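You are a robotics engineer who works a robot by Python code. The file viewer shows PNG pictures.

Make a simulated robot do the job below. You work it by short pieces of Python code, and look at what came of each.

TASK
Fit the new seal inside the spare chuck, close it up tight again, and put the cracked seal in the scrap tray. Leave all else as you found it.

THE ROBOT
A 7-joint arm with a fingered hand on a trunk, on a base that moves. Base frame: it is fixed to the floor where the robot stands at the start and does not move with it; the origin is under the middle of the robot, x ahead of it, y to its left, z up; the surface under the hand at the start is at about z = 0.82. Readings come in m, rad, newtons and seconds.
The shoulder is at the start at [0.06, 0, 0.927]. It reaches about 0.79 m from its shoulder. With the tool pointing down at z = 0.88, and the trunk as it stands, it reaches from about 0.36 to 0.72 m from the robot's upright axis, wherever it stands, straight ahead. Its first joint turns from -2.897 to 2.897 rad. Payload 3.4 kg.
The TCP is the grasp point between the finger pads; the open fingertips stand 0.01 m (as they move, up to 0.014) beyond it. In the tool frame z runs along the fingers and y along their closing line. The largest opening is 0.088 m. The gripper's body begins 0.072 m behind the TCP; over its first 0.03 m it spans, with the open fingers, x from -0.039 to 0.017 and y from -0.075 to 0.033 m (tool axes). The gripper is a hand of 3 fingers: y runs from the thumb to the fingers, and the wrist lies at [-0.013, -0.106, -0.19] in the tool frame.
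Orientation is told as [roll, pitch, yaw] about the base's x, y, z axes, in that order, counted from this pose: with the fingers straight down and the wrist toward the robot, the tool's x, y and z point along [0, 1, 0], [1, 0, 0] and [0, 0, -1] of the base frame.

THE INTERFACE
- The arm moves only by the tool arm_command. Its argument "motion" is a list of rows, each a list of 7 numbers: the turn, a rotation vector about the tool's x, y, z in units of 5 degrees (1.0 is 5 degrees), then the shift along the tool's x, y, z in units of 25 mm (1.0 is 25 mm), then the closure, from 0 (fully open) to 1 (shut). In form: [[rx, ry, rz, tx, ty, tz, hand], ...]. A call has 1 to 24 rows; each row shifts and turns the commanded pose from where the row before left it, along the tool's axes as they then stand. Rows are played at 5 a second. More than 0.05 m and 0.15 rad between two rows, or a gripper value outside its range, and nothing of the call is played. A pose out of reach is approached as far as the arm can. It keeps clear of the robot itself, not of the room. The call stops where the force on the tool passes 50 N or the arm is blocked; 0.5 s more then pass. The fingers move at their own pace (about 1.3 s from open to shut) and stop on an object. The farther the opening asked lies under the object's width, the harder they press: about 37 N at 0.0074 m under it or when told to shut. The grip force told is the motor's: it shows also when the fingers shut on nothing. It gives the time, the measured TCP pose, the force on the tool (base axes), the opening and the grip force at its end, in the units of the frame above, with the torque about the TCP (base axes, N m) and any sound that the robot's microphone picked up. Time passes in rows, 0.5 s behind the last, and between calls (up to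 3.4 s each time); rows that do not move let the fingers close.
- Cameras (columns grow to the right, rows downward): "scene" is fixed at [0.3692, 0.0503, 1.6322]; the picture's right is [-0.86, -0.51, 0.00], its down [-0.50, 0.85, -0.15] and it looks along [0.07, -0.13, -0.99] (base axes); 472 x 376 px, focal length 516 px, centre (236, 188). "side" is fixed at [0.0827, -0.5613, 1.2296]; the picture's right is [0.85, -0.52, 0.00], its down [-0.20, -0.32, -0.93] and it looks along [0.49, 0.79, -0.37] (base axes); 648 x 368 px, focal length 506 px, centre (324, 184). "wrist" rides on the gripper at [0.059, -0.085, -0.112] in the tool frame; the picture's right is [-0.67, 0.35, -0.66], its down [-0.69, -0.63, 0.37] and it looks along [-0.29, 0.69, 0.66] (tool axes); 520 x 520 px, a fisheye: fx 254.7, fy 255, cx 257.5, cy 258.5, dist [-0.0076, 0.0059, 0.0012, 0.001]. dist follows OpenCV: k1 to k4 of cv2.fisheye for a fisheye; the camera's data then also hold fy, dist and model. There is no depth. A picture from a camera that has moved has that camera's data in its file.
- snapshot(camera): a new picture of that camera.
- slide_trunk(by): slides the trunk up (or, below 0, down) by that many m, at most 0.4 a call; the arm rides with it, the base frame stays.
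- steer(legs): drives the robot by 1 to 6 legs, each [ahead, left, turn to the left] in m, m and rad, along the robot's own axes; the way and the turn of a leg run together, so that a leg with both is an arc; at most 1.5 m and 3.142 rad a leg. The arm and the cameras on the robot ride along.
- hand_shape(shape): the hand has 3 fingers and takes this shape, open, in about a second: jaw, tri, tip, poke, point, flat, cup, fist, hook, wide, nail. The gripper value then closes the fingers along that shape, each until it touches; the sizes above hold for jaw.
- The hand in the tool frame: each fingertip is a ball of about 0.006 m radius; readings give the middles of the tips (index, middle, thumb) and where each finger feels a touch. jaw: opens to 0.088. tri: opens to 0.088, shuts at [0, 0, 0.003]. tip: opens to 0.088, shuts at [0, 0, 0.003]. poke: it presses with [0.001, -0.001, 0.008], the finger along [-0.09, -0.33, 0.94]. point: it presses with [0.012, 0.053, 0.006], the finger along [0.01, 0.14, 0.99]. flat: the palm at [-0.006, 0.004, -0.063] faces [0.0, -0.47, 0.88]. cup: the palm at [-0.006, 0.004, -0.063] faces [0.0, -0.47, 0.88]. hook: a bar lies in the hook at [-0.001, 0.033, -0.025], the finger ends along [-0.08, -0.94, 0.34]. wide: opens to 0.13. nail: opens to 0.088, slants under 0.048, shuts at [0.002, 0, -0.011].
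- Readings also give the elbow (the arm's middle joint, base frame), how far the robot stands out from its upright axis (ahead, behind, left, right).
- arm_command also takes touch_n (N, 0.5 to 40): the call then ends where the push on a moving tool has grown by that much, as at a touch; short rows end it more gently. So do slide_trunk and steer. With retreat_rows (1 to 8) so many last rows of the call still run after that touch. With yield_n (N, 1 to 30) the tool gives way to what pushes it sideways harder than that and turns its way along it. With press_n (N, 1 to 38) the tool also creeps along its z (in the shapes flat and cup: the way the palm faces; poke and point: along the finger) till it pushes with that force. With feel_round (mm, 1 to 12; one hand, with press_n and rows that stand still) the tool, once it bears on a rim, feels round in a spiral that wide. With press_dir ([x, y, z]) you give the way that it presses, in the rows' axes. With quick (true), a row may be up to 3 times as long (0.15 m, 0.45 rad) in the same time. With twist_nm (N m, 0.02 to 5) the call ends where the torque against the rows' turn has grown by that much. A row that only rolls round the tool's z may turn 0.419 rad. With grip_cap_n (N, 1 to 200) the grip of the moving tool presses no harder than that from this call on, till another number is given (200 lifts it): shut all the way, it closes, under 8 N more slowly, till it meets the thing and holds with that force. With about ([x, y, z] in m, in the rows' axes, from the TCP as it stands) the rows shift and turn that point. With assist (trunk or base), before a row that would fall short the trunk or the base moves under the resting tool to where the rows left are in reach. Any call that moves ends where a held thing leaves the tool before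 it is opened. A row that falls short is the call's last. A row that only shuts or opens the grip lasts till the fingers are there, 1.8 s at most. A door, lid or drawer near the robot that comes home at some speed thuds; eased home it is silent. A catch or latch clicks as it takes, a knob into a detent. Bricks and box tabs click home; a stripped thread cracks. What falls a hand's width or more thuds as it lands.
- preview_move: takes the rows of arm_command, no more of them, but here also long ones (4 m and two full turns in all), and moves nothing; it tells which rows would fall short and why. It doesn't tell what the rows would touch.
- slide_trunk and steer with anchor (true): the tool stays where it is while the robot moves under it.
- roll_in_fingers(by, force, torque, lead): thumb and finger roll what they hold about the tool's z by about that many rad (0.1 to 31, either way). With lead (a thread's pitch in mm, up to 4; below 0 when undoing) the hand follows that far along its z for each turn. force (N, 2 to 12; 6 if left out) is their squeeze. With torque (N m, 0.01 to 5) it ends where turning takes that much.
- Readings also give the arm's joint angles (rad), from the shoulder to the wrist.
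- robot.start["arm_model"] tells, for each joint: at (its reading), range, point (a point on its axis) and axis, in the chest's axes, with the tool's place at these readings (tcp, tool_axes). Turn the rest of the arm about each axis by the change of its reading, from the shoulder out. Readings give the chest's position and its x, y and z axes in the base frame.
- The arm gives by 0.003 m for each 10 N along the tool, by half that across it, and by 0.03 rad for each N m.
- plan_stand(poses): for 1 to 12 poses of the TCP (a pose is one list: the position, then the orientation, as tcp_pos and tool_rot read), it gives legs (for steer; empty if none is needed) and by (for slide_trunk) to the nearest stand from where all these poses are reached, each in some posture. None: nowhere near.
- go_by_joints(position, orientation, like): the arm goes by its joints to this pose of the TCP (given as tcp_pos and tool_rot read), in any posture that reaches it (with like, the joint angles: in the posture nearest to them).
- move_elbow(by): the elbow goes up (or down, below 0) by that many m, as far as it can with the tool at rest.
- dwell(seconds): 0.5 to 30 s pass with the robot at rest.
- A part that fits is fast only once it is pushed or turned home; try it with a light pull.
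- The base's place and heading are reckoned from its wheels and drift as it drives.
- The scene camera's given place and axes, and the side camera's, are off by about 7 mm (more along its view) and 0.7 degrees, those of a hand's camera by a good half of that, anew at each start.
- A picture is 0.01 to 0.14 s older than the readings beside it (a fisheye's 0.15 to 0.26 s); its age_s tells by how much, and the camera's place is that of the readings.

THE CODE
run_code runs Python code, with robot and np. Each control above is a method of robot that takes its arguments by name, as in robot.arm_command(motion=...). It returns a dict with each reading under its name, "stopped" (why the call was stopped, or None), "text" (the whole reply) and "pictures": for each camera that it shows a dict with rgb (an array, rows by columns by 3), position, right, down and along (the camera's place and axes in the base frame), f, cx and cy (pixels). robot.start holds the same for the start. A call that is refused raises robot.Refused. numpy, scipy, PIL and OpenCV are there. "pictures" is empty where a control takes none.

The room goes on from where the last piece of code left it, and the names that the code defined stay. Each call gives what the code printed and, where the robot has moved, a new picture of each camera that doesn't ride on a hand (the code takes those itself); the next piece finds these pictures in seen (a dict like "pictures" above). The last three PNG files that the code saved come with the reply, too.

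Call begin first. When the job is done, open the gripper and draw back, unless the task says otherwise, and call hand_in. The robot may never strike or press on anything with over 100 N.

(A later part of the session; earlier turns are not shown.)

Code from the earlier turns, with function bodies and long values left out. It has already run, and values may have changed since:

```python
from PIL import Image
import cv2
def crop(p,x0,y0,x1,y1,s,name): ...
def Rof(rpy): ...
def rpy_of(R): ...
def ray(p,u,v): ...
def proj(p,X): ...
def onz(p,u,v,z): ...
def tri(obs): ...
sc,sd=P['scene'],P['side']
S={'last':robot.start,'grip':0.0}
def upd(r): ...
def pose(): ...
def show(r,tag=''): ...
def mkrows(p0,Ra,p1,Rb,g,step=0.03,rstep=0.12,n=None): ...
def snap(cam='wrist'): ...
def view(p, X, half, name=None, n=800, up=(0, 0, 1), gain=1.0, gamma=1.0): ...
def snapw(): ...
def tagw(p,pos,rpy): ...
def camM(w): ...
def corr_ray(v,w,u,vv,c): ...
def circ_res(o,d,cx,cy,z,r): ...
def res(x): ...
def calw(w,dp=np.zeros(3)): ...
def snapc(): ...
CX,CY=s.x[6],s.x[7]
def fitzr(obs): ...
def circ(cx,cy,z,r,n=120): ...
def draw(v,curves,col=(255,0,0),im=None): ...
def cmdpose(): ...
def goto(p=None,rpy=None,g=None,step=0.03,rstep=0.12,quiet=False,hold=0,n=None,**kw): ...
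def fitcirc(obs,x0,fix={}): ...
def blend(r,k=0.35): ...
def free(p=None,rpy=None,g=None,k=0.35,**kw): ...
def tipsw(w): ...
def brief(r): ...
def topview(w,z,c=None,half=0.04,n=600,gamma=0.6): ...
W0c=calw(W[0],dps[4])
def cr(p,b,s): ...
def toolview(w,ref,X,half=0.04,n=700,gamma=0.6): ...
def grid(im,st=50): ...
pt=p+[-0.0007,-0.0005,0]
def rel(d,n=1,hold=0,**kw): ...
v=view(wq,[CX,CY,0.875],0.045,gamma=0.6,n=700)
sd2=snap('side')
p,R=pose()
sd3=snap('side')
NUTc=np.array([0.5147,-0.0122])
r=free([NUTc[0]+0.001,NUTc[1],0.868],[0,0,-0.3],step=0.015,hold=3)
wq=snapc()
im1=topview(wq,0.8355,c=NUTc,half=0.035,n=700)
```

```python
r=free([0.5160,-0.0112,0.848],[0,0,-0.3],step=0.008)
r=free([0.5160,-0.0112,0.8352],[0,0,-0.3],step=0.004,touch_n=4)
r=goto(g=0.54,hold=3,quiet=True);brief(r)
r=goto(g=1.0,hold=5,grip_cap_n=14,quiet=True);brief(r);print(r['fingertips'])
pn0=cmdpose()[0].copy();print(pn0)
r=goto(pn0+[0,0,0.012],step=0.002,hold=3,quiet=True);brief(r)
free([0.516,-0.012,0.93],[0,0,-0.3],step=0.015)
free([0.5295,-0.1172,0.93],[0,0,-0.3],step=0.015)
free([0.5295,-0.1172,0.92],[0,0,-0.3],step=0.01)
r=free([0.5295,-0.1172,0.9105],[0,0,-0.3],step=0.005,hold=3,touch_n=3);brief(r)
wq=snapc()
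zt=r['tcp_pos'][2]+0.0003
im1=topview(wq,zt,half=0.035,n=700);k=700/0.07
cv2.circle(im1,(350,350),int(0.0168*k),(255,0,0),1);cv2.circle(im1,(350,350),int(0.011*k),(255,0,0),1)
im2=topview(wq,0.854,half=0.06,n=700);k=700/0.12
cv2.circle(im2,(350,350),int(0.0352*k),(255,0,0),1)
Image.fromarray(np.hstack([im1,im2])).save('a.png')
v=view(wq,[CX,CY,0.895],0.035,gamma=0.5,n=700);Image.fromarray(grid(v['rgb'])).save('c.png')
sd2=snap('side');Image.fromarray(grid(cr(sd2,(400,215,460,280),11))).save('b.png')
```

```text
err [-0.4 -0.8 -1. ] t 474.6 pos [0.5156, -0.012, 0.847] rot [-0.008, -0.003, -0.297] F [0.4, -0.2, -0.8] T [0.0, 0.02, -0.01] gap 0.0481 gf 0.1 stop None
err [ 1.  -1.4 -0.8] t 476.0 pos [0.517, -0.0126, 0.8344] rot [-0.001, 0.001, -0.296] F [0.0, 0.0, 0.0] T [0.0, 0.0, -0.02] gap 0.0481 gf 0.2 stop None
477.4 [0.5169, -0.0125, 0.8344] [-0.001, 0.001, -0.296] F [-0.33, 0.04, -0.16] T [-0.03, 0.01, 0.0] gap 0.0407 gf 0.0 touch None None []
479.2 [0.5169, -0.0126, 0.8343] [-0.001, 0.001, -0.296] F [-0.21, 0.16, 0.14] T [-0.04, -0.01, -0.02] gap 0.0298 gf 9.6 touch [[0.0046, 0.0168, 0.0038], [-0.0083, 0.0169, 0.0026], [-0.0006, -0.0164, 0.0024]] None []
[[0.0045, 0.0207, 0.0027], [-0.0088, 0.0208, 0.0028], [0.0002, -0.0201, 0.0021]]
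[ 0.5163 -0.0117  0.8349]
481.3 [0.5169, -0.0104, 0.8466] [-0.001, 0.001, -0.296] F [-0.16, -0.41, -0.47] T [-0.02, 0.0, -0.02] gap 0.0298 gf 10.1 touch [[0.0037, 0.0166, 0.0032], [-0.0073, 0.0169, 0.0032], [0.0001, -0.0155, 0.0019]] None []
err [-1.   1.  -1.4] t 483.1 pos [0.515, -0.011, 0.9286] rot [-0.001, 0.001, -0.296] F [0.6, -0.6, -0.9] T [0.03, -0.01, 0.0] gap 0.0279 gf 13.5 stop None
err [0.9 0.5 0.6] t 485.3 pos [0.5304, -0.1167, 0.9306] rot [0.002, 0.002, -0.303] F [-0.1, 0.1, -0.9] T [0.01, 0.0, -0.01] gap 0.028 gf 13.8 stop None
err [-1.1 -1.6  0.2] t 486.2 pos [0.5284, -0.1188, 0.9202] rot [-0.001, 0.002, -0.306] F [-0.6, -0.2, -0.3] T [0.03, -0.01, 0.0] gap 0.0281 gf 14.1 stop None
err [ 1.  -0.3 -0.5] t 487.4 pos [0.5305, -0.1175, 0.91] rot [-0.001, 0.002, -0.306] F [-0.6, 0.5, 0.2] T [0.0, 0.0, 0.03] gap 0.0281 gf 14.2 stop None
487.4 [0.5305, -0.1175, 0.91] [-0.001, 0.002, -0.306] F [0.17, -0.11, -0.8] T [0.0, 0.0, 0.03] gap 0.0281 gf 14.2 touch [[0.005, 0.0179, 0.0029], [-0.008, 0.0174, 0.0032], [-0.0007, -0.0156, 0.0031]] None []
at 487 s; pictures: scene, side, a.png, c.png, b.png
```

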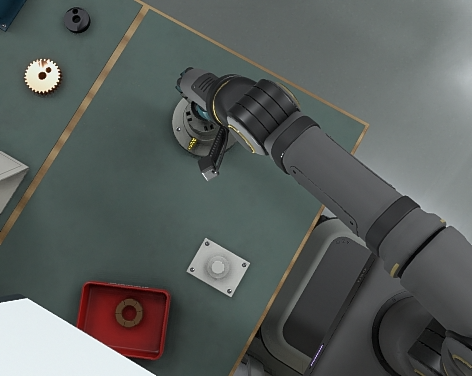

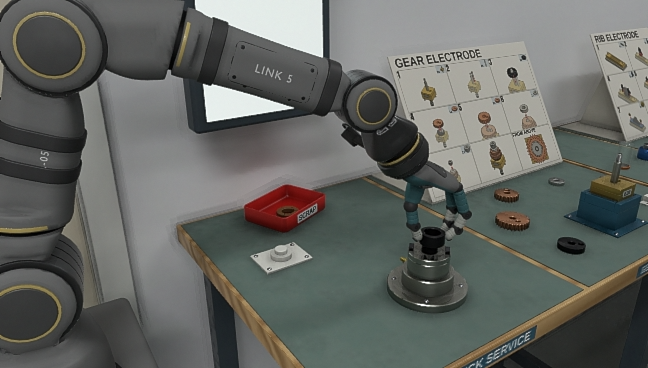

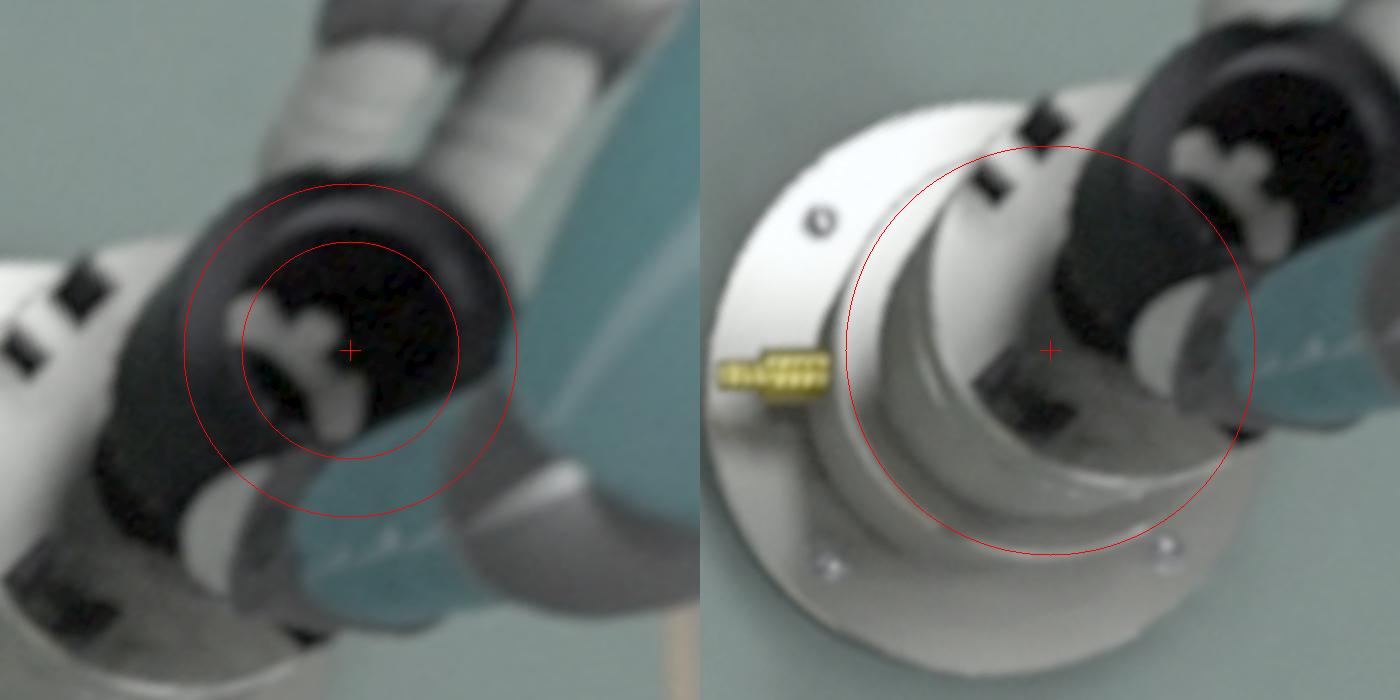

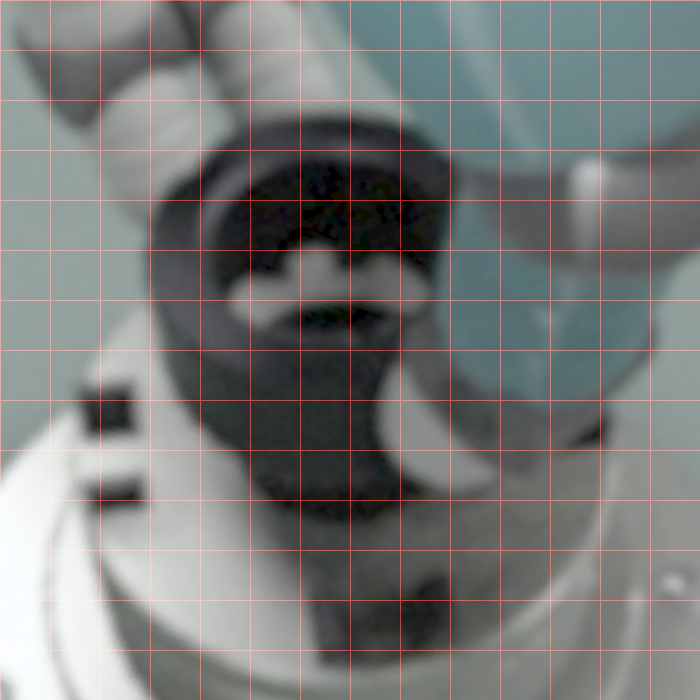

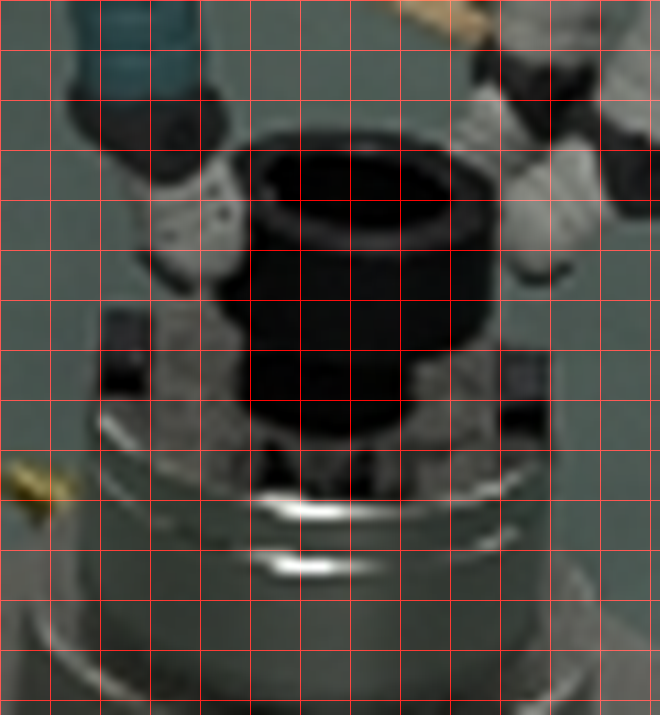

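```python
p,R=cmdpose();pt=p+[-0.0019,0.0015,-0.001]
r=goto(pt,hold=3,quiet=True);brief(r)
wq=snapc()
v=view(wq,[CX,CY,0.895],0.035,gamma=0.5,n=700);Image.fromarray(grid(v['rgb'])).save('c.png')
sd2=snap('side');Image.fromarray(grid(cr(sd2,(400,215,460,280),11))).save('b.png')
```

```text
488.3 [0.5262, -0.1151, 0.9096] [-0.001, 0.002, -0.306] F [-0.06, -0.06, -0.5] T [0.03, -0.02, 0.0] gap 0.0281 gf 13.9 touch [[0.0038, 0.0176, 0.0028], [-0.0075, 0.0158, 0.0032], [0.0009, -0.016, 0.0032]] None []
at 488 s; pictures: scene, side, c.png, b.png
```

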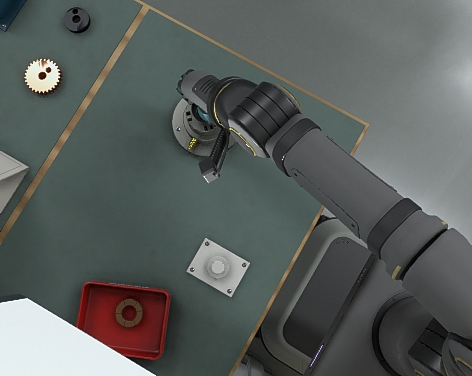

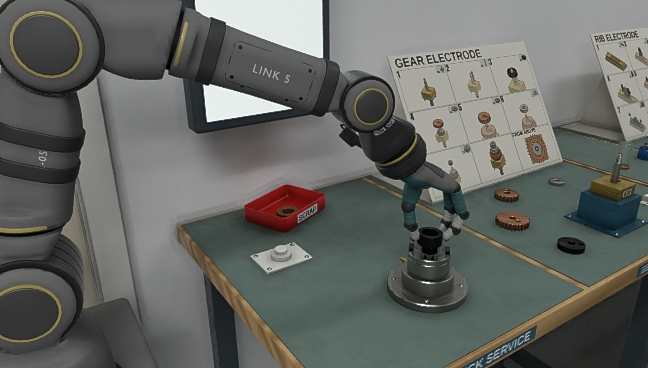

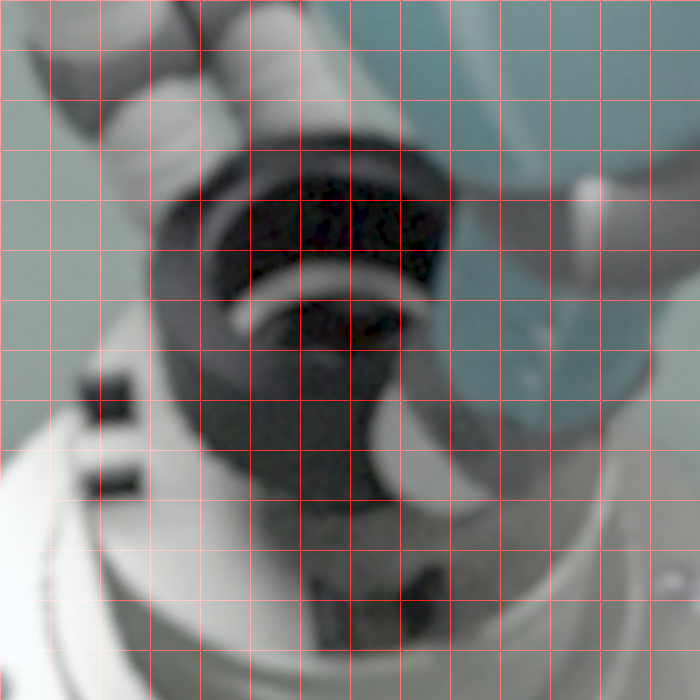

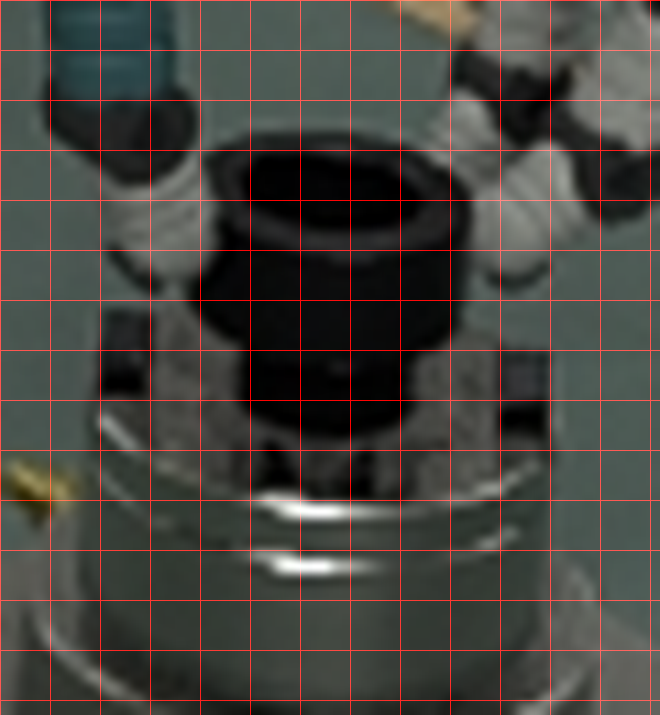

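```python
p,R=cmdpose();pt=p+[0.0003,-0.0003,0]
r=goto(pt,hold=1,quiet=True)
r=goto([pt[0],pt[1],0.897],step=0.0006,touch_n=2.5,quiet=True);brief(r)
r=upd(robot.dwell(seconds=0.6));brief(r);print(r['text'])
wq=snapc()
v=view(wq,[CX,CY,0.895],0.035,gamma=0.5,n=700);Image.fromarray(grid(v['rgb'])).save('c.png')
sd2=snap('side');Image.fromarray(np.hstack([grid(cr(sd2,(400,215,460,280),11)),grid(cr(sd,(400,215,460,280),11))])).save('b.png')
```

```text
492.8 [0.5278, -0.1163, 0.903] [0.001, -0.001, -0.3] F [0.9, -2.3, 0.6] T [0.02, -0.03, -0.03] gap 0.0281 gf 14.1 touch [[0.0039, 0.0163, 0.0032], [-0.008, 0.0165, 0.003], [0.0005, -0.0155, 0.0029]] stopped in row 17: the force on the tool changed by as much as was asked; the commanded pose now lies on the row's line, as far along as the tool got []
493.4 [0.5278, -0.1163, 0.903] [0.001, -0.001, -0.3] F [0.87, -1.01, 1.0] T [0.02, -0.05, 0.0] gap 0.0281 gf 14.3 touch [[0.0047, 0.0173, 0.0032], [-0.0085, 0.0178, 0.0029], [0.0, -0.0157, 0.0018]] None []
time: 493.4
tcp_pos: [0.5278, -0.1163, 0.903]
tool_rot: [0.001, -0.001, -0.3]
ft_force: [-0.1, -0.9, 0.3]
mean force: [0.87, -1.01, 1.0]
ft_torque: [0.02, -0.05, 0.0]
finger_gap: 0.0281
gripper_force: 14.3
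shape: jaw
fingertips: [[0.005, 0.021, 0.0024], [-0.0081, 0.0194, 0.0032], [-0.0003, -0.0204, 0.0021]]
touch: [[0.0047, 0.0173, 0.0032], [-0.0085, 0.0178, 0.0029], [0.0, -0.0157, 0.0018]]
joint angles: [0.148, 0.162, -0.124, 1.801, -0.005, 0.534, 0.042]
elbow: [0.1356, -0.0139, 1.1798]
trunk travel left (down, up): [-0.4, 0.19]
robot x, y, heading: [0.0, -0.0037, -0.003]
stands out: [0.576, 0.245, 0.239, 0.237]
chest position: [-0.0007, 0.0009, 0.9269]
chest axes: [[1.0, 0.0, 0.0002], [0.0, 1.0, -0.0003], [-0.0002, 0.0003, 1.0]]
at 493 s; pictures: scene, side, c.png, b.png
```

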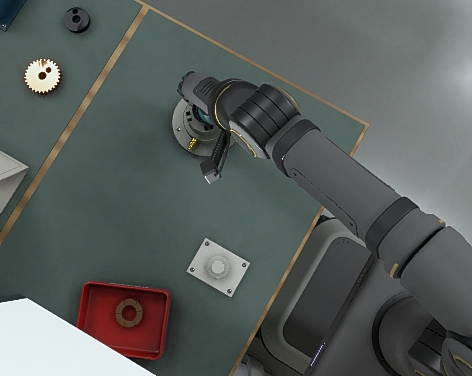

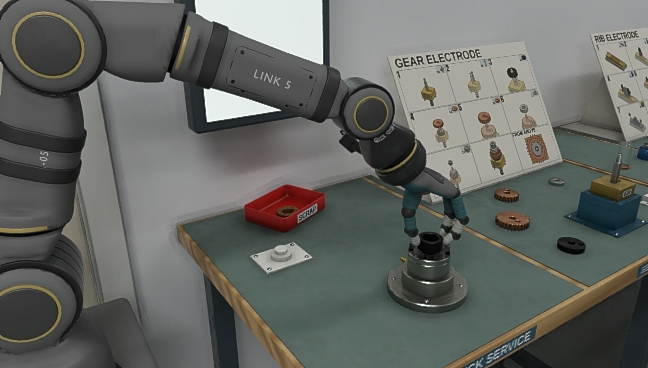

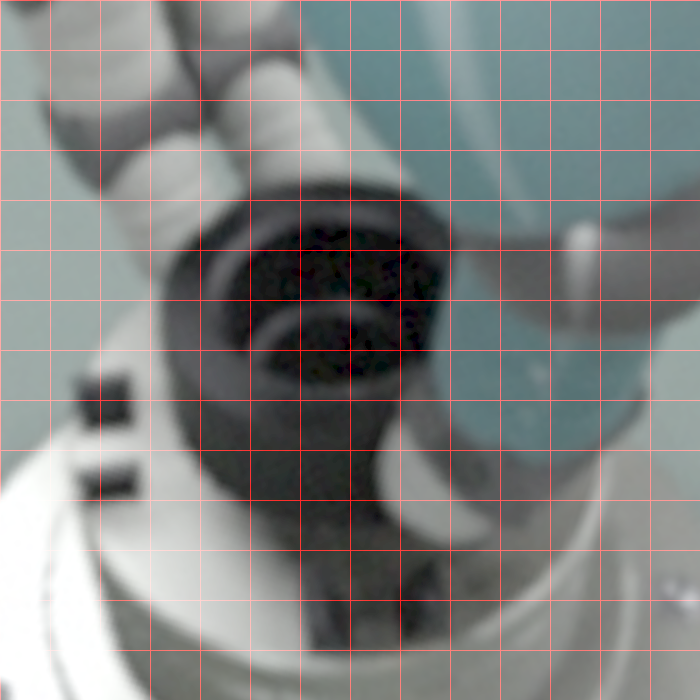

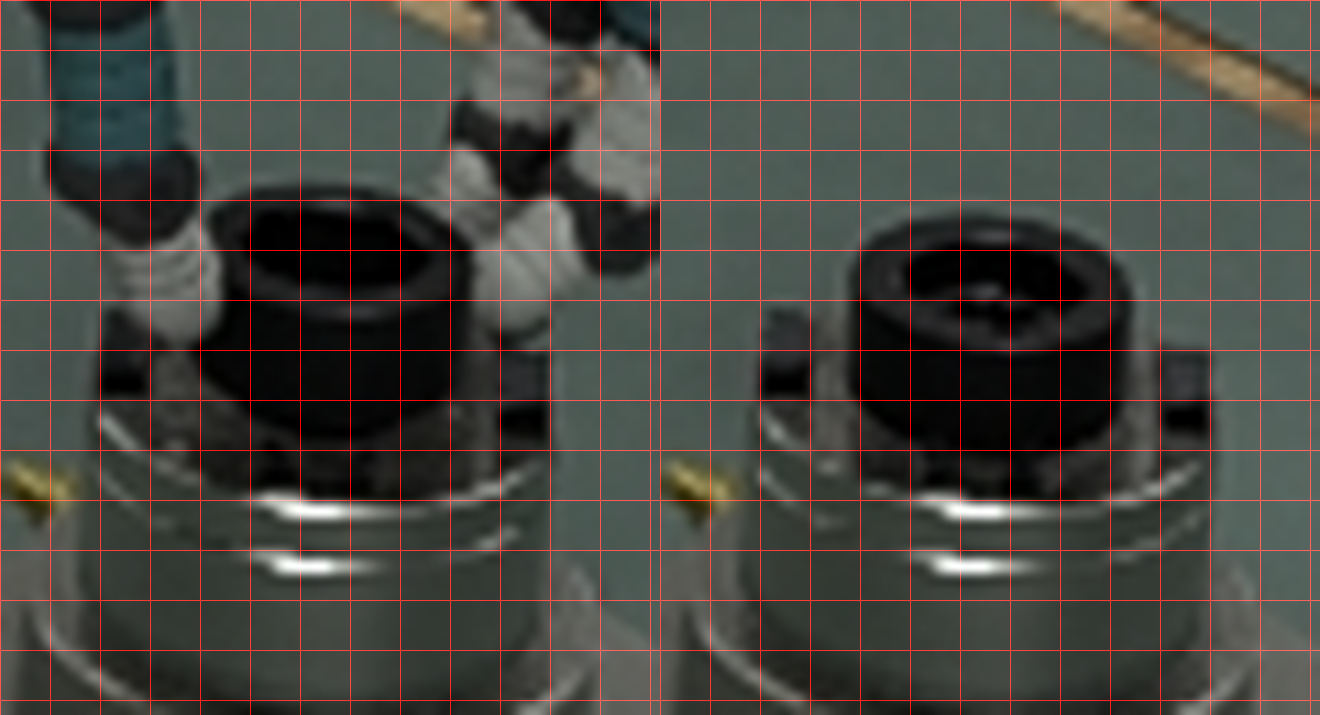

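```python
r=rel([0.0003,-0.0004,0],hold=2);brief(r)
def turn(ang,n,dz=0.0,hold=2,**kw):
    rows=[[0,0,float(np.degrees(ang/n)/5),0,0,float(dz/n/0.025),S['grip']]]*n+[[0,0,0,0,0,0,S['grip']]]*hold
    r=upd(robot.arm_command(motion=rows,**kw));S['cmd']=None;return r
for i in range(3):
    r=turn(0.45,6,press_n=3,twist_nm=0.3);brief(r)
    if r['stopped']:break
print(r['text'])
sd2=snap('side');Image.fromarray(np.hstack([grid(cr(sd2,(400,215,460,280),11)),grid(cr(sd,(400,215,460,280),11))])).save('b.png')
```

```text
494.0 [0.5279, -0.1165, 0.903] [0.001, -0.001, -0.3] F [0.1, 0.55, 0.46] T [-0.05, -0.03, -0.01] gap 0.0281 gf 13.7 touch [[0.0041, 0.0174, 0.0026], [-0.0083, 0.0155, 0.0027], [-0.001, -0.0165, 0.0036]] None []
495.8 [0.5288, -0.1156, 0.9018] [0.004, -0.005, -0.75] F [-0.61, 1.54, 1.57] T [0.0, 0.0, 0.01] gap 0.0282 gf 13.6 touch [[0.0047, 0.0172, 0.0036], [-0.0085, 0.0164, 0.0026], [0.0006, -0.017, 0.0023]] None []
497.7 [0.5289, -0.1158, 0.9017] [0.005, -0.004, -1.201] F [0.41, 0.7, 2.06] T [0.02, -0.02, 0.04] gap 0.0282 gf 14.4 touch [[0.0039, 0.0174, 0.0035], [-0.0083, 0.0169, 0.0034], [0.0007, -0.0171, 0.0039]] None []
499.6 [0.529, -0.1158, 0.9015] [0.006, -0.002, -1.651] F [1.27, -1.39, 2.78] T [0.0, 0.02, 0.04] gap 0.0282 gf 13.8 touch [[0.0043, 0.0172, 0.0021], [-0.0081, 0.0165, 0.0031], [0.0004, -0.0155, 0.0035]] None []
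time: 499.6
tcp_pos: [0.529, -0.1158, 0.9015]
tool_rot: [0.006, -0.002, -1.651]
ft_force: [2.4, -2.0, 2.2]
mean force: [1.27, -1.39, 2.78]
ft_torque: [0.0, 0.02, 0.04]
finger_gap: 0.0282
gripper_force: 13.8
shape: jaw
fingertips: [[0.005, 0.021, 0.0024], [-0.0081, 0.0194, 0.0032], [0.001, -0.0197, 0.0031]]
touch: [[0.0043, 0.0172, 0.0021], [-0.0081, 0.0165, 0.0031], [0.0004, -0.0155, 0.0035]]
joint angles: [-0.244, 0.525, -0.38, 1.335, -0.476, 1.332, 1.684]
elbow: [0.2136, 0.0257, 1.1382]
joints allow a turn about the tool's z of: [0.698, -3.316]
trunk travel left (down, up): [-0.4, 0.19]
robot x, y, heading: [0.0, -0.0037, -0.003]
stands out: [0.614, 0.245, 0.239, 0.237]
chest position: [0.0004, 0.0003, 0.9255]
chest axes: [[1.0, 0.0, 0.0001], [0.0, 1.0, -0.0004], [-0.0001, 0.0004, 1.0]]
at 500 s; pictures: scene, side, b.png
```

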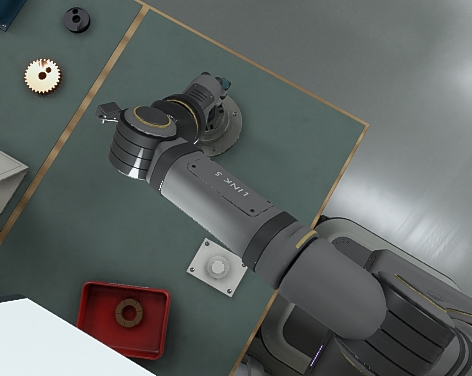

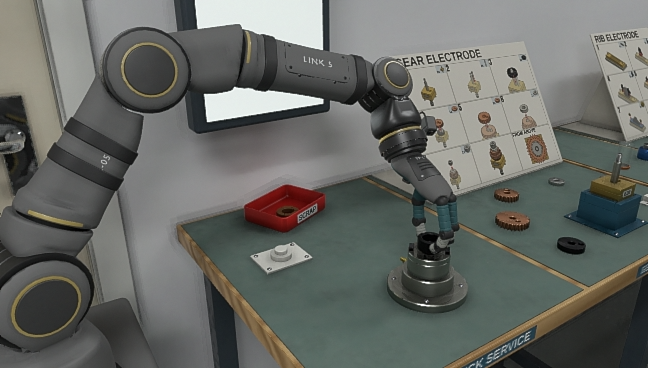

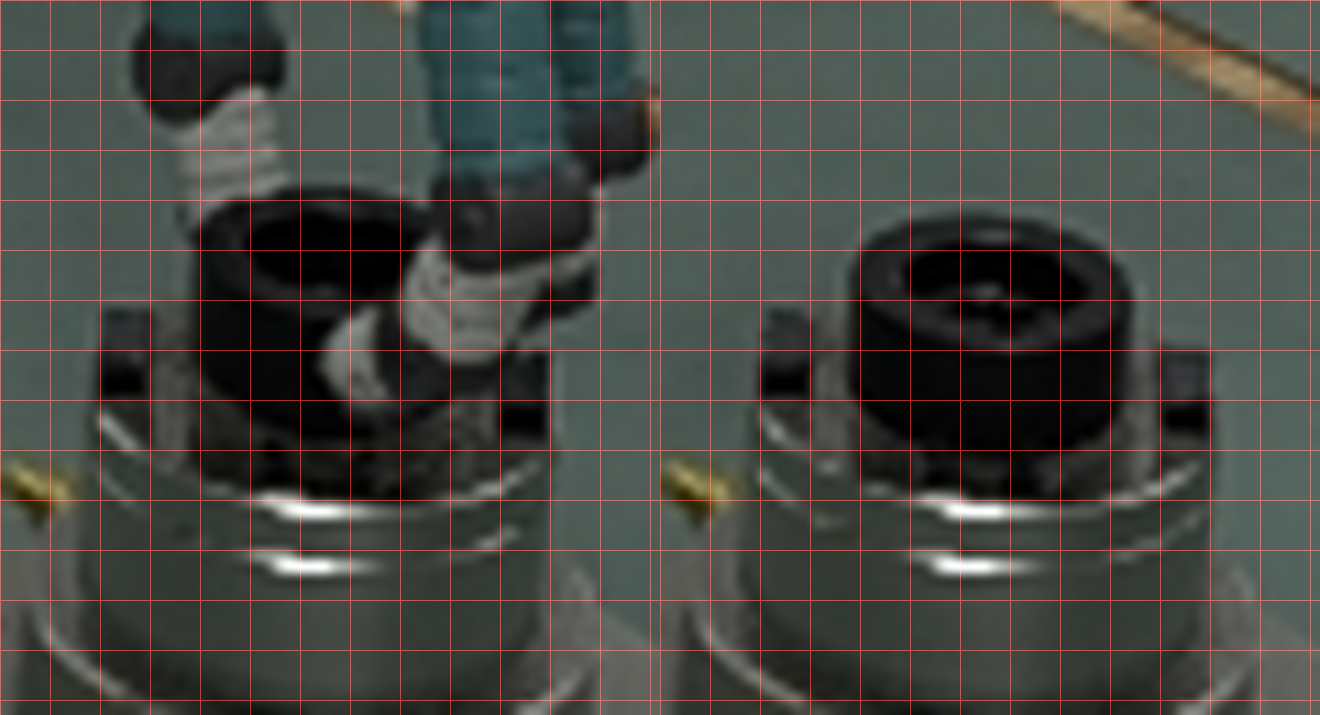

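```python
AX=np.array([0.5287,-0.1168])
def regrip(yaw,z,cap=14):
    r=goto(g=0.5,hold=3,quiet=True)
    S['cmd']=None;y0=r['tool_rot'][2]
    r=free([AX[0],AX[1],z+0.001],[0,0,yaw],quiet=True,k=0.5)
    r=free([AX[0],AX[1],z],[0,0,yaw],quiet=True,k=0.4)
    r=goto(g=1.0,hold=5,grip_cap_n=cap,quiet=True);brief(r);return r
TOT=1.35
r=regrip(0.8,0.9015)
for i in range(2):
    y0=r['tool_rot'][2]
    r=turn(1.2,14,dz=0.0003,twist_nm=0.25);brief(r);TOT+=y0-r['tool_rot'][2]
    if r['stopped']:break
r=rel([0,0,0.002],n=4,hold=4);brief(r)
r=rel([0,0,-0.002],n=2,hold=2);brief(r)
print(TOT)
sd2=snap('side');Image.fromarray(np.hstack([grid(cr(sd2,(400,215,460,280),11)),grid(cr(sd,(400,215,460,280),11))])).save('b.png')
```

```text
509.2 [0.5302, -0.1154, 0.9008] [-0.003, 0.005, 0.804] F [-0.03, 0.37, 0.13] T [0.01, -0.01, 0.04] gap 0.0276 gf 13.9 touch [[0.0035, 0.0148, 0.0029], [-0.0088, 0.014, 0.0034], [-0.0003, -0.0183, 0.0026]] None []
512.7 [0.5288, -0.1162, 0.9014] [0.003, -0.003, -0.401] F [2.91, -2.6, -0.12] T [-0.02, -0.05, 0.02] gap 0.0265 gf 14.1 touch [[0.0036, 0.0163, 0.0022], [-0.0072, 0.0151, 0.003], [-0.0007, -0.0179, 0.0017]] None []
516.0 [0.5288, -0.1176, 0.9007] [0.003, -0.005, -1.598] F [0.0, -4.49, 0.19] T [-0.06, -0.01, 0.04] gap 0.027 gf 14.6 touch [[0.0045, 0.0159, 0.0032], [-0.0088, 0.0146, 0.0032], [-0.0016, -0.0183, 0.0023]] None []
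517.7 [0.5284, -0.1176, 0.9012] [0.001, -0.004, -1.601] F [-0.63, -5.0, -3.57] T [-0.06, -0.01, 0.01] gap 0.0268 gf 13.9 touch [[0.0042, 0.0162, 0.0045], [-0.008, 0.0155, 0.0026], [0.0001, -0.0182, 0.0027]] None []
518.6 [0.5284, -0.1178, 0.9008] [0.003, -0.004, -1.601] F [-0.83, -3.95, -0.41] T [-0.03, 0.03, 0.05] gap 0.0268 gf 14.1 touch [[0.0055, 0.0157, 0.004], [-0.008, 0.0139, 0.0029], [0.0007, -0.017, 0.002]] None []
3.7520000000000002
at 519 s; pictures: scene, side, b.png
```

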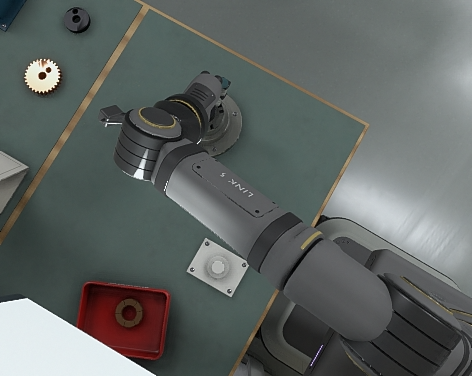

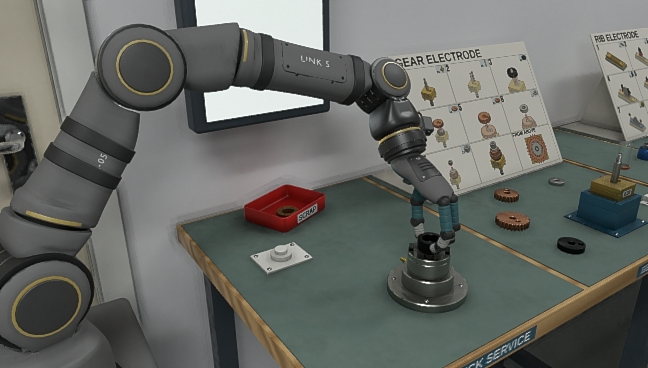

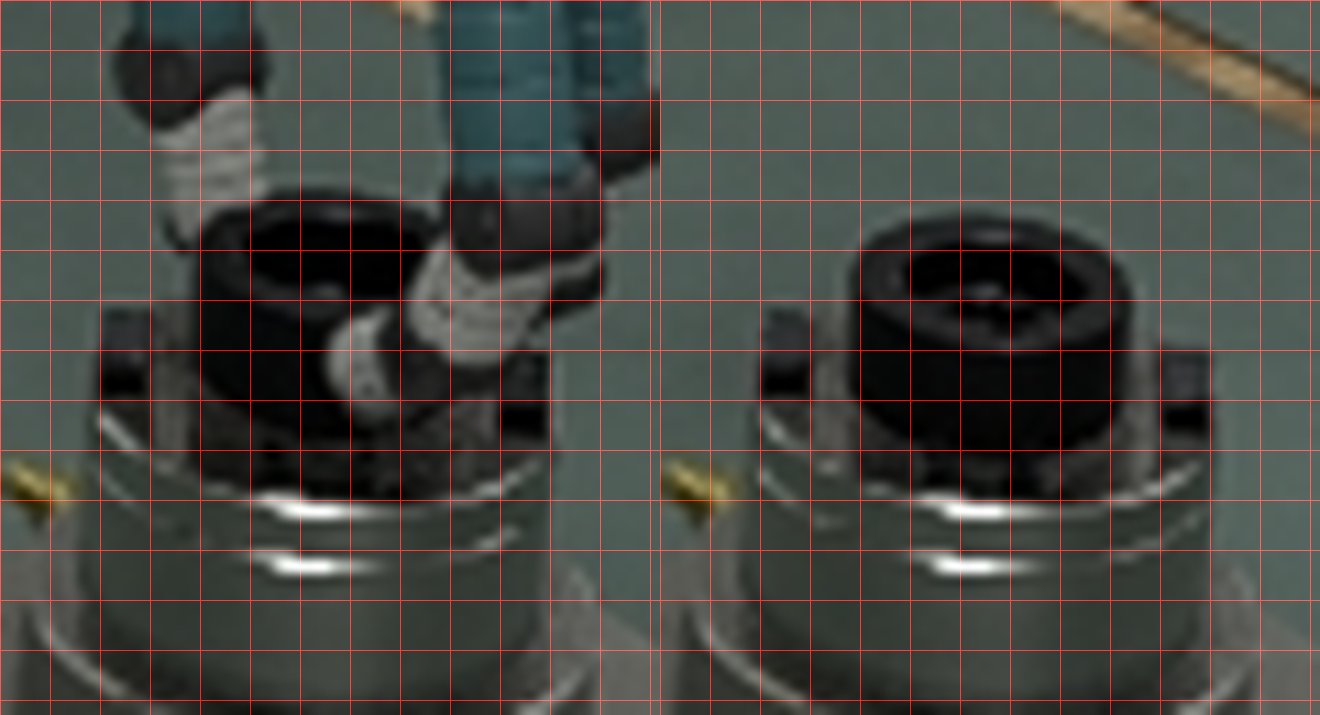

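```python
AX=np.array([0.5287,-0.1172])
def centre(r):
    t=r.get('touch')
    if not t or any(x is None for x in t): return [0,0,0]
    t=np.array(t);yc=(0.5*(t[0,1]+t[1,1])+0.0013+t[2,1])/2
    return [0.0,float(np.clip(yc,-0.002,0.002)),0.0]
def stroke(z,y0=0.8,ang=2.4,lim=0.2):
    global TOT
    r=regrip(y0,z);c=centre(r);ya=r['tool_rot'][2]
    r=turn(ang,22,dz=0.0004,twist_nm=lim,about=c);brief(r);TOT+=ya-r['tool_rot'][2];print('TOT',round(TOT,2),c)
    return r
for i in range(4):
    z=max(0.8998,0.9018-TOT/6.283*0.0015)
    r=stroke(z)
    if r['stopped']:break
sd2=snap('side');Image.fromarray(np.hstack([grid(cr(sd2,(400,215,460,280),11)),grid(cr(sd,(400,215,460,280),11))])).save('b.png')
```

```text
528.1 [0.529, -0.118, 0.8997] [0.004, 0.005, 0.797] F [0.42, 0.14, 0.02] T [0.04, 0.03, 0.02] gap 0.0292 gf 12.4 touch [[0.0051, 0.0177, 0.0027], [-0.0076, 0.0153, 0.0026], [-0.0006, -0.0179, 0.0013]] None []
533.0 [0.5292, -0.1173, 0.9014] [-0.003, -0.005, -1.598] F [-5.4, -0.23, -0.05] T [0.01, 0.05, 0.03] gap 0.0266 gf 14.0 touch [[0.0043, 0.016, 0.0039], [-0.0072, 0.016, 0.0029], [-0.001, -0.0174, 0.0033]] None []
TOT 6.15 [0.0, -4.99999999999997e-05, 0.0]
542.3 [0.527, -0.1171, 0.8988] [0.001, -0.004, 0.8] F [0.25, 0.1, -0.04] T [0.01, 0.03, 0.0] gap 0.0272 gf 13.5 touch [[0.0037, 0.017, 0.0034], [-0.0086, 0.0155, 0.0028], [0.0003, -0.0177, 0.0021]] None []
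547.2 [0.5287, -0.1186, 0.9009] [0.008, 0.0, -1.6] F [-0.59, -1.52, 0.31] T [-0.04, 0.01, 0.03] gap 0.0269 gf 14.3 touch [[0.0038, 0.0172, 0.0034], [-0.0076, 0.0159, 0.003], [0.0004, -0.0175, 0.0024]] None []
TOT 8.55 [0.0, -7.500000000000041e-05, 0.0]
556.2 [0.529, -0.118, 0.8995] [0.002, 0.004, 0.8] F [0.4, 0.41, -0.01] T [0.01, -0.01, -0.04] gap 0.0267 gf 10.3 touch [[0.0048, 0.0168, 0.0042], [-0.0074, 0.0141, 0.0032], [-0.0003, -0.0184, 0.0018]] None []
561.2 [0.5274, -0.1184, 0.8994] [-0.002, -0.002, -1.604] F [-7.48, 1.28, -0.4] T [0.05, 0.02, 0.04] gap 0.0252 gf 13.8 touch [[0.0035, 0.0148, 0.0028], [-0.0081, 0.0131, 0.0032], [-0.0002, -0.0197, 0.0015]] None []
TOT 10.95 [0.0, -0.0008250000000000011, 0.0]
571.5 [0.5292, -0.1155, 0.8988] [-0.001, -0.001, 0.8] F [-0.15, 0.33, 0.0] T [0.02, 0.03, 0.0] gap 0.0256 gf 13.0 touch [[0.0057, 0.0157, 0.0044], [-0.0085, 0.0137, 0.0036], [0.0001, -0.0183, 0.0017]] None []
577.3 [0.5282, -0.1176, 0.9001] [0.0, 0.005, -1.599] F [-0.64, -1.4, -0.38] T [-0.06, 0.02, 0.05] gap 0.024 gf 13.6 touch [[0.0044, 0.0161, 0.0033], [-0.0076, 0.0133, 0.0033], [-0.0011, -0.0177, 0.0029]] None []
TOT 13.35 [0.0, -0.00115, 0.0]
at 577 s; pictures: scene, side, b.png
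```

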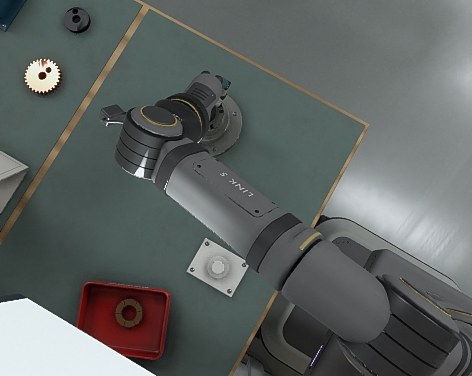

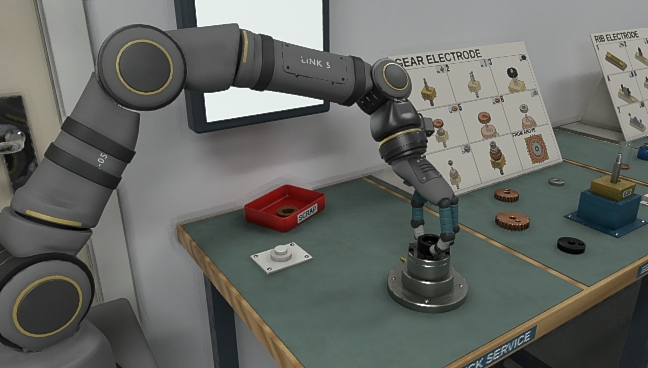

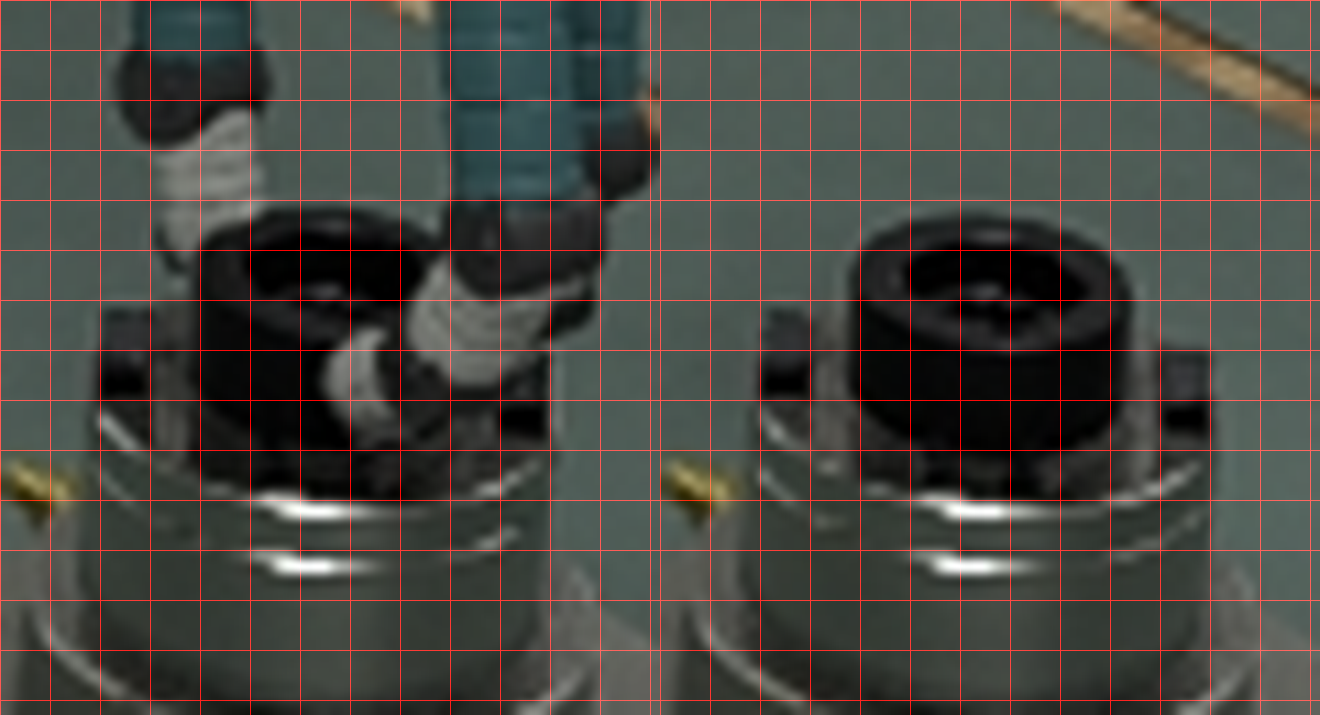

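```python
def stroke2(z,y0=0.8,ang=2.4,lim=0.2,parts=3):
    global TOT
    r=regrip(y0,z,cap=18);c=centre(r)
    for j in range(parts):
        ya=r['tool_rot'][2]
        r=turn(ang/parts,12,dz=0.0,twist_nm=lim,about=c);brief(r);TOT+=ya-r['tool_rot'][2]
        if r['stopped'] or r['ft_torque'][2]>0.17:break
    print('TOT',round(TOT,2),c)
    return r
for i in range(3):
    r=stroke2(0.8995)
    if r['stopped'] or r['ft_torque'][2]>0.17:break
sd2=snap('side');Image.fromarray(np.hstack([grid(cr(sd2,(400,215,460,280),11)),grid(cr(sd,(400,215,460,280),11))])).save('b.png')
```

```text
586.9 [0.5288, -0.1176, 0.9] [-0.002, 0.001, 0.799] F [0.53, 0.13, 0.02] T [-0.01, 0.01, -0.02] gap 0.0263 gf 13.7 touch [[0.005, 0.0157, 0.0043], [-0.0071, 0.0145, 0.0028], [-0.0005, -0.0181, 0.0018]] None []
589.8 [0.5288, -0.1178, 0.8998] [0.002, 0.0, 0.003] F [-0.61, -1.99, 0.1] T [0.0, 0.04, 0.05] gap 0.0246 gf 18.0 touch [[0.005, 0.0165, 0.0038], [-0.0081, 0.0152, 0.003], [0.0002, -0.0175, 0.0026]] None []
592.8 [0.5274, -0.1176, 0.8982] [0.004, -0.005, -0.803] F [-1.85, -2.42, -0.29] T [0.01, 0.0, 0.02] gap 0.0244 gf 17.7 touch [[0.0052, 0.0156, 0.0044], [-0.0082, 0.0136, 0.003], [0.0013, -0.0183, 0.0029]] None []
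595.6 [0.5272, -0.1189, 0.8988] [0.003, 0.002, -1.598] F [-2.01, -0.61, -0.28] T [0.0, 0.05, 0.06] gap 0.0245 gf 17.9 touch [[0.0056, 0.0158, 0.0041], [-0.0067, 0.0149, 0.0031], [0.0008, -0.0179, 0.0034]] None []
TOT 15.75 [0.0, -0.0008500000000000018, 0.0]
605.7 [0.5294, -0.118, 0.899] [0.004, 0.003, 0.796] F [-0.42, -0.51, 0.02] T [0.02, 0.02, -0.03] gap 0.0259 gf 18.2 touch [[0.0047, 0.0174, 0.0031], [-0.0078, 0.0151, 0.0026], [-0.0007, -0.0181, 0.0025]] None []
608.6 [0.5281, -0.1188, 0.9002] [0.001, 0.001, 0.0] F [-2.52, -3.06, -0.22] T [-0.04, 0.02, 0.04] gap 0.0249 gf 17.7 touch [[0.0046, 0.0148, 0.0028], [-0.0068, 0.0152, 0.0032], [0.0006, -0.0177, 0.003]] None []
611.5 [0.5269, -0.1181, 0.8996] [0.002, -0.002, -0.798] F [-5.43, -1.38, 0.77] T [0.04, 0.01, 0.03] gap 0.0248 gf 18.6 touch [[0.0046, 0.0167, 0.0034], [-0.0064, 0.0143, 0.0031], [-0.0003, -0.017, 0.0031]] None []
614.4 [0.5278, -0.1175, 0.8993] [-0.005, 0.001, -1.601] F [-6.54, -0.29, 0.01] T [0.01, 0.0, 0.09] gap 0.0249 gf 18.2 touch [[0.0047, 0.0161, 0.003], [-0.0078, 0.0149, 0.0031], [0.0001, -0.0179, 0.0034]] None []
TOT 18.14 [0.0, -0.00027500000000000094, 0.0]
624.7 [0.5288, -0.1176, 0.8995] [-0.004, -0.003, 0.799] F [0.68, -0.44, 0.1] T [0.04, -0.03, 0.0] gap 0.0269 gf 18.1 touch [[0.0052, 0.0166, 0.0034], [-0.0071, 0.0142, 0.0032], [-0.0006, -0.0176, 0.0022]] None []
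627.7 [0.5283, -0.1181, 0.8992] [-0.003, -0.001, -0.003] F [-1.54, -3.09, 0.25] T [0.01, -0.02, 0.04] gap 0.0264 gf 18.1 touch [[0.0053, 0.0171, 0.0029], [-0.0072, 0.0159, 0.0039], [-0.0004, -0.017, 0.0025]] None []
631.4 [0.5287, -0.1182, 0.9007] [0.004, -0.002, -0.794] F [-2.84, -0.9, 0.07] T [0.01, 0.04, 0.18] gap 0.0249 gf 17.9 touch [[0.0054, 0.0158, 0.0041], [-0.0077, 0.0138, 0.0025], [-0.0008, -0.0181, 0.0036]] None []
TOT 19.74 [0.0, -0.00045000000000000075, 0.0]
at 631 s; pictures: scene, side, b.png
```

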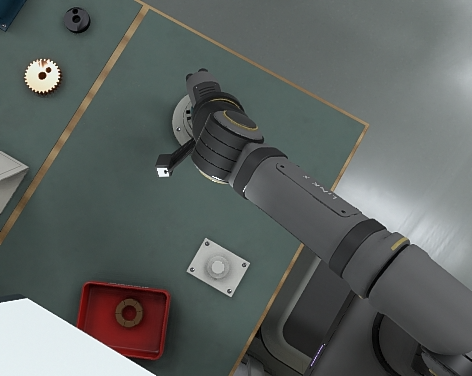

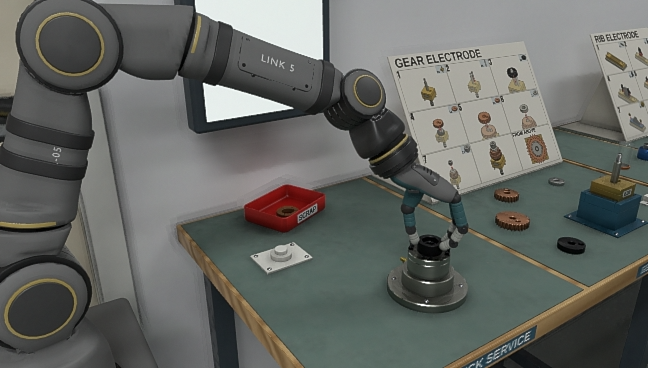

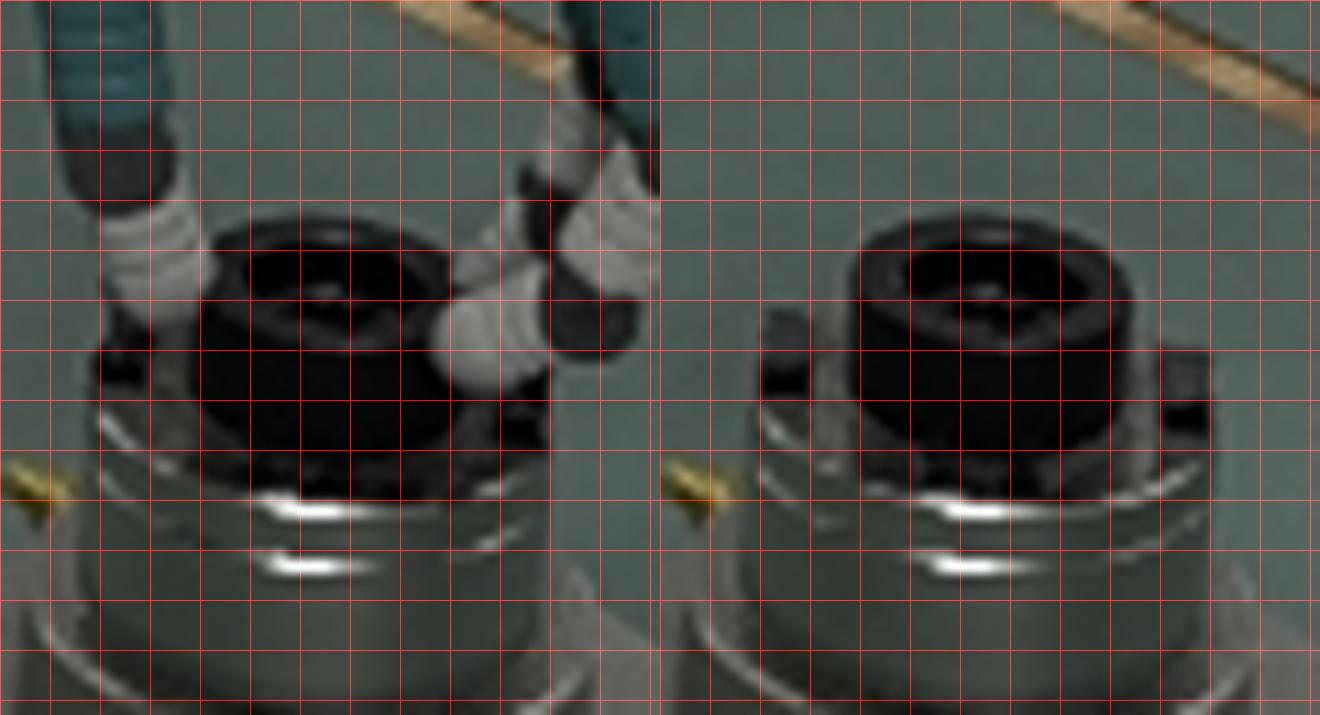

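```python
r=goto(g=0.48,hold=3,quiet=True);S['cmd']=None
free([AX[0],AX[1],0.93],[0,0,-0.79],step=0.01,k=0.5)
free([0.5446,-0.1418,0.9306],[0,0,0],hold=3)
wq=snapc()
Image.fromarray(np.hstack([topview(wq,0.884,n=700),topview(W0c,0.884,n=700)])).save('a.png')
sd2=snap('side');Image.fromarray(np.hstack([grid(cr(sd2,(400,215,460,280),11)),grid(cr(sd,(400,215,460,280),11))])).save('b.png')
```

```text
err [-0.9 -0.6 -0.7] t 634.4 pos [0.5278, -0.1178, 0.9293] rot [-0.002, 0.003, -0.791] F [0.5, -0.3, -0.2] T [0.02, -0.01, -0.02] gap 0.0454 gf 0.0 stop None
err [-0.7  0.6  1.6] t 636.4 pos [0.5439, -0.1412, 0.9322] rot [0.001, 0.0, -0.002] F [-0.3, 0.8, -0.7] T [-0.03, -0.01, 0.02] gap 0.0454 gf 0.0 stop None
at 636 s; pictures: scene, side, a.png, b.png
```

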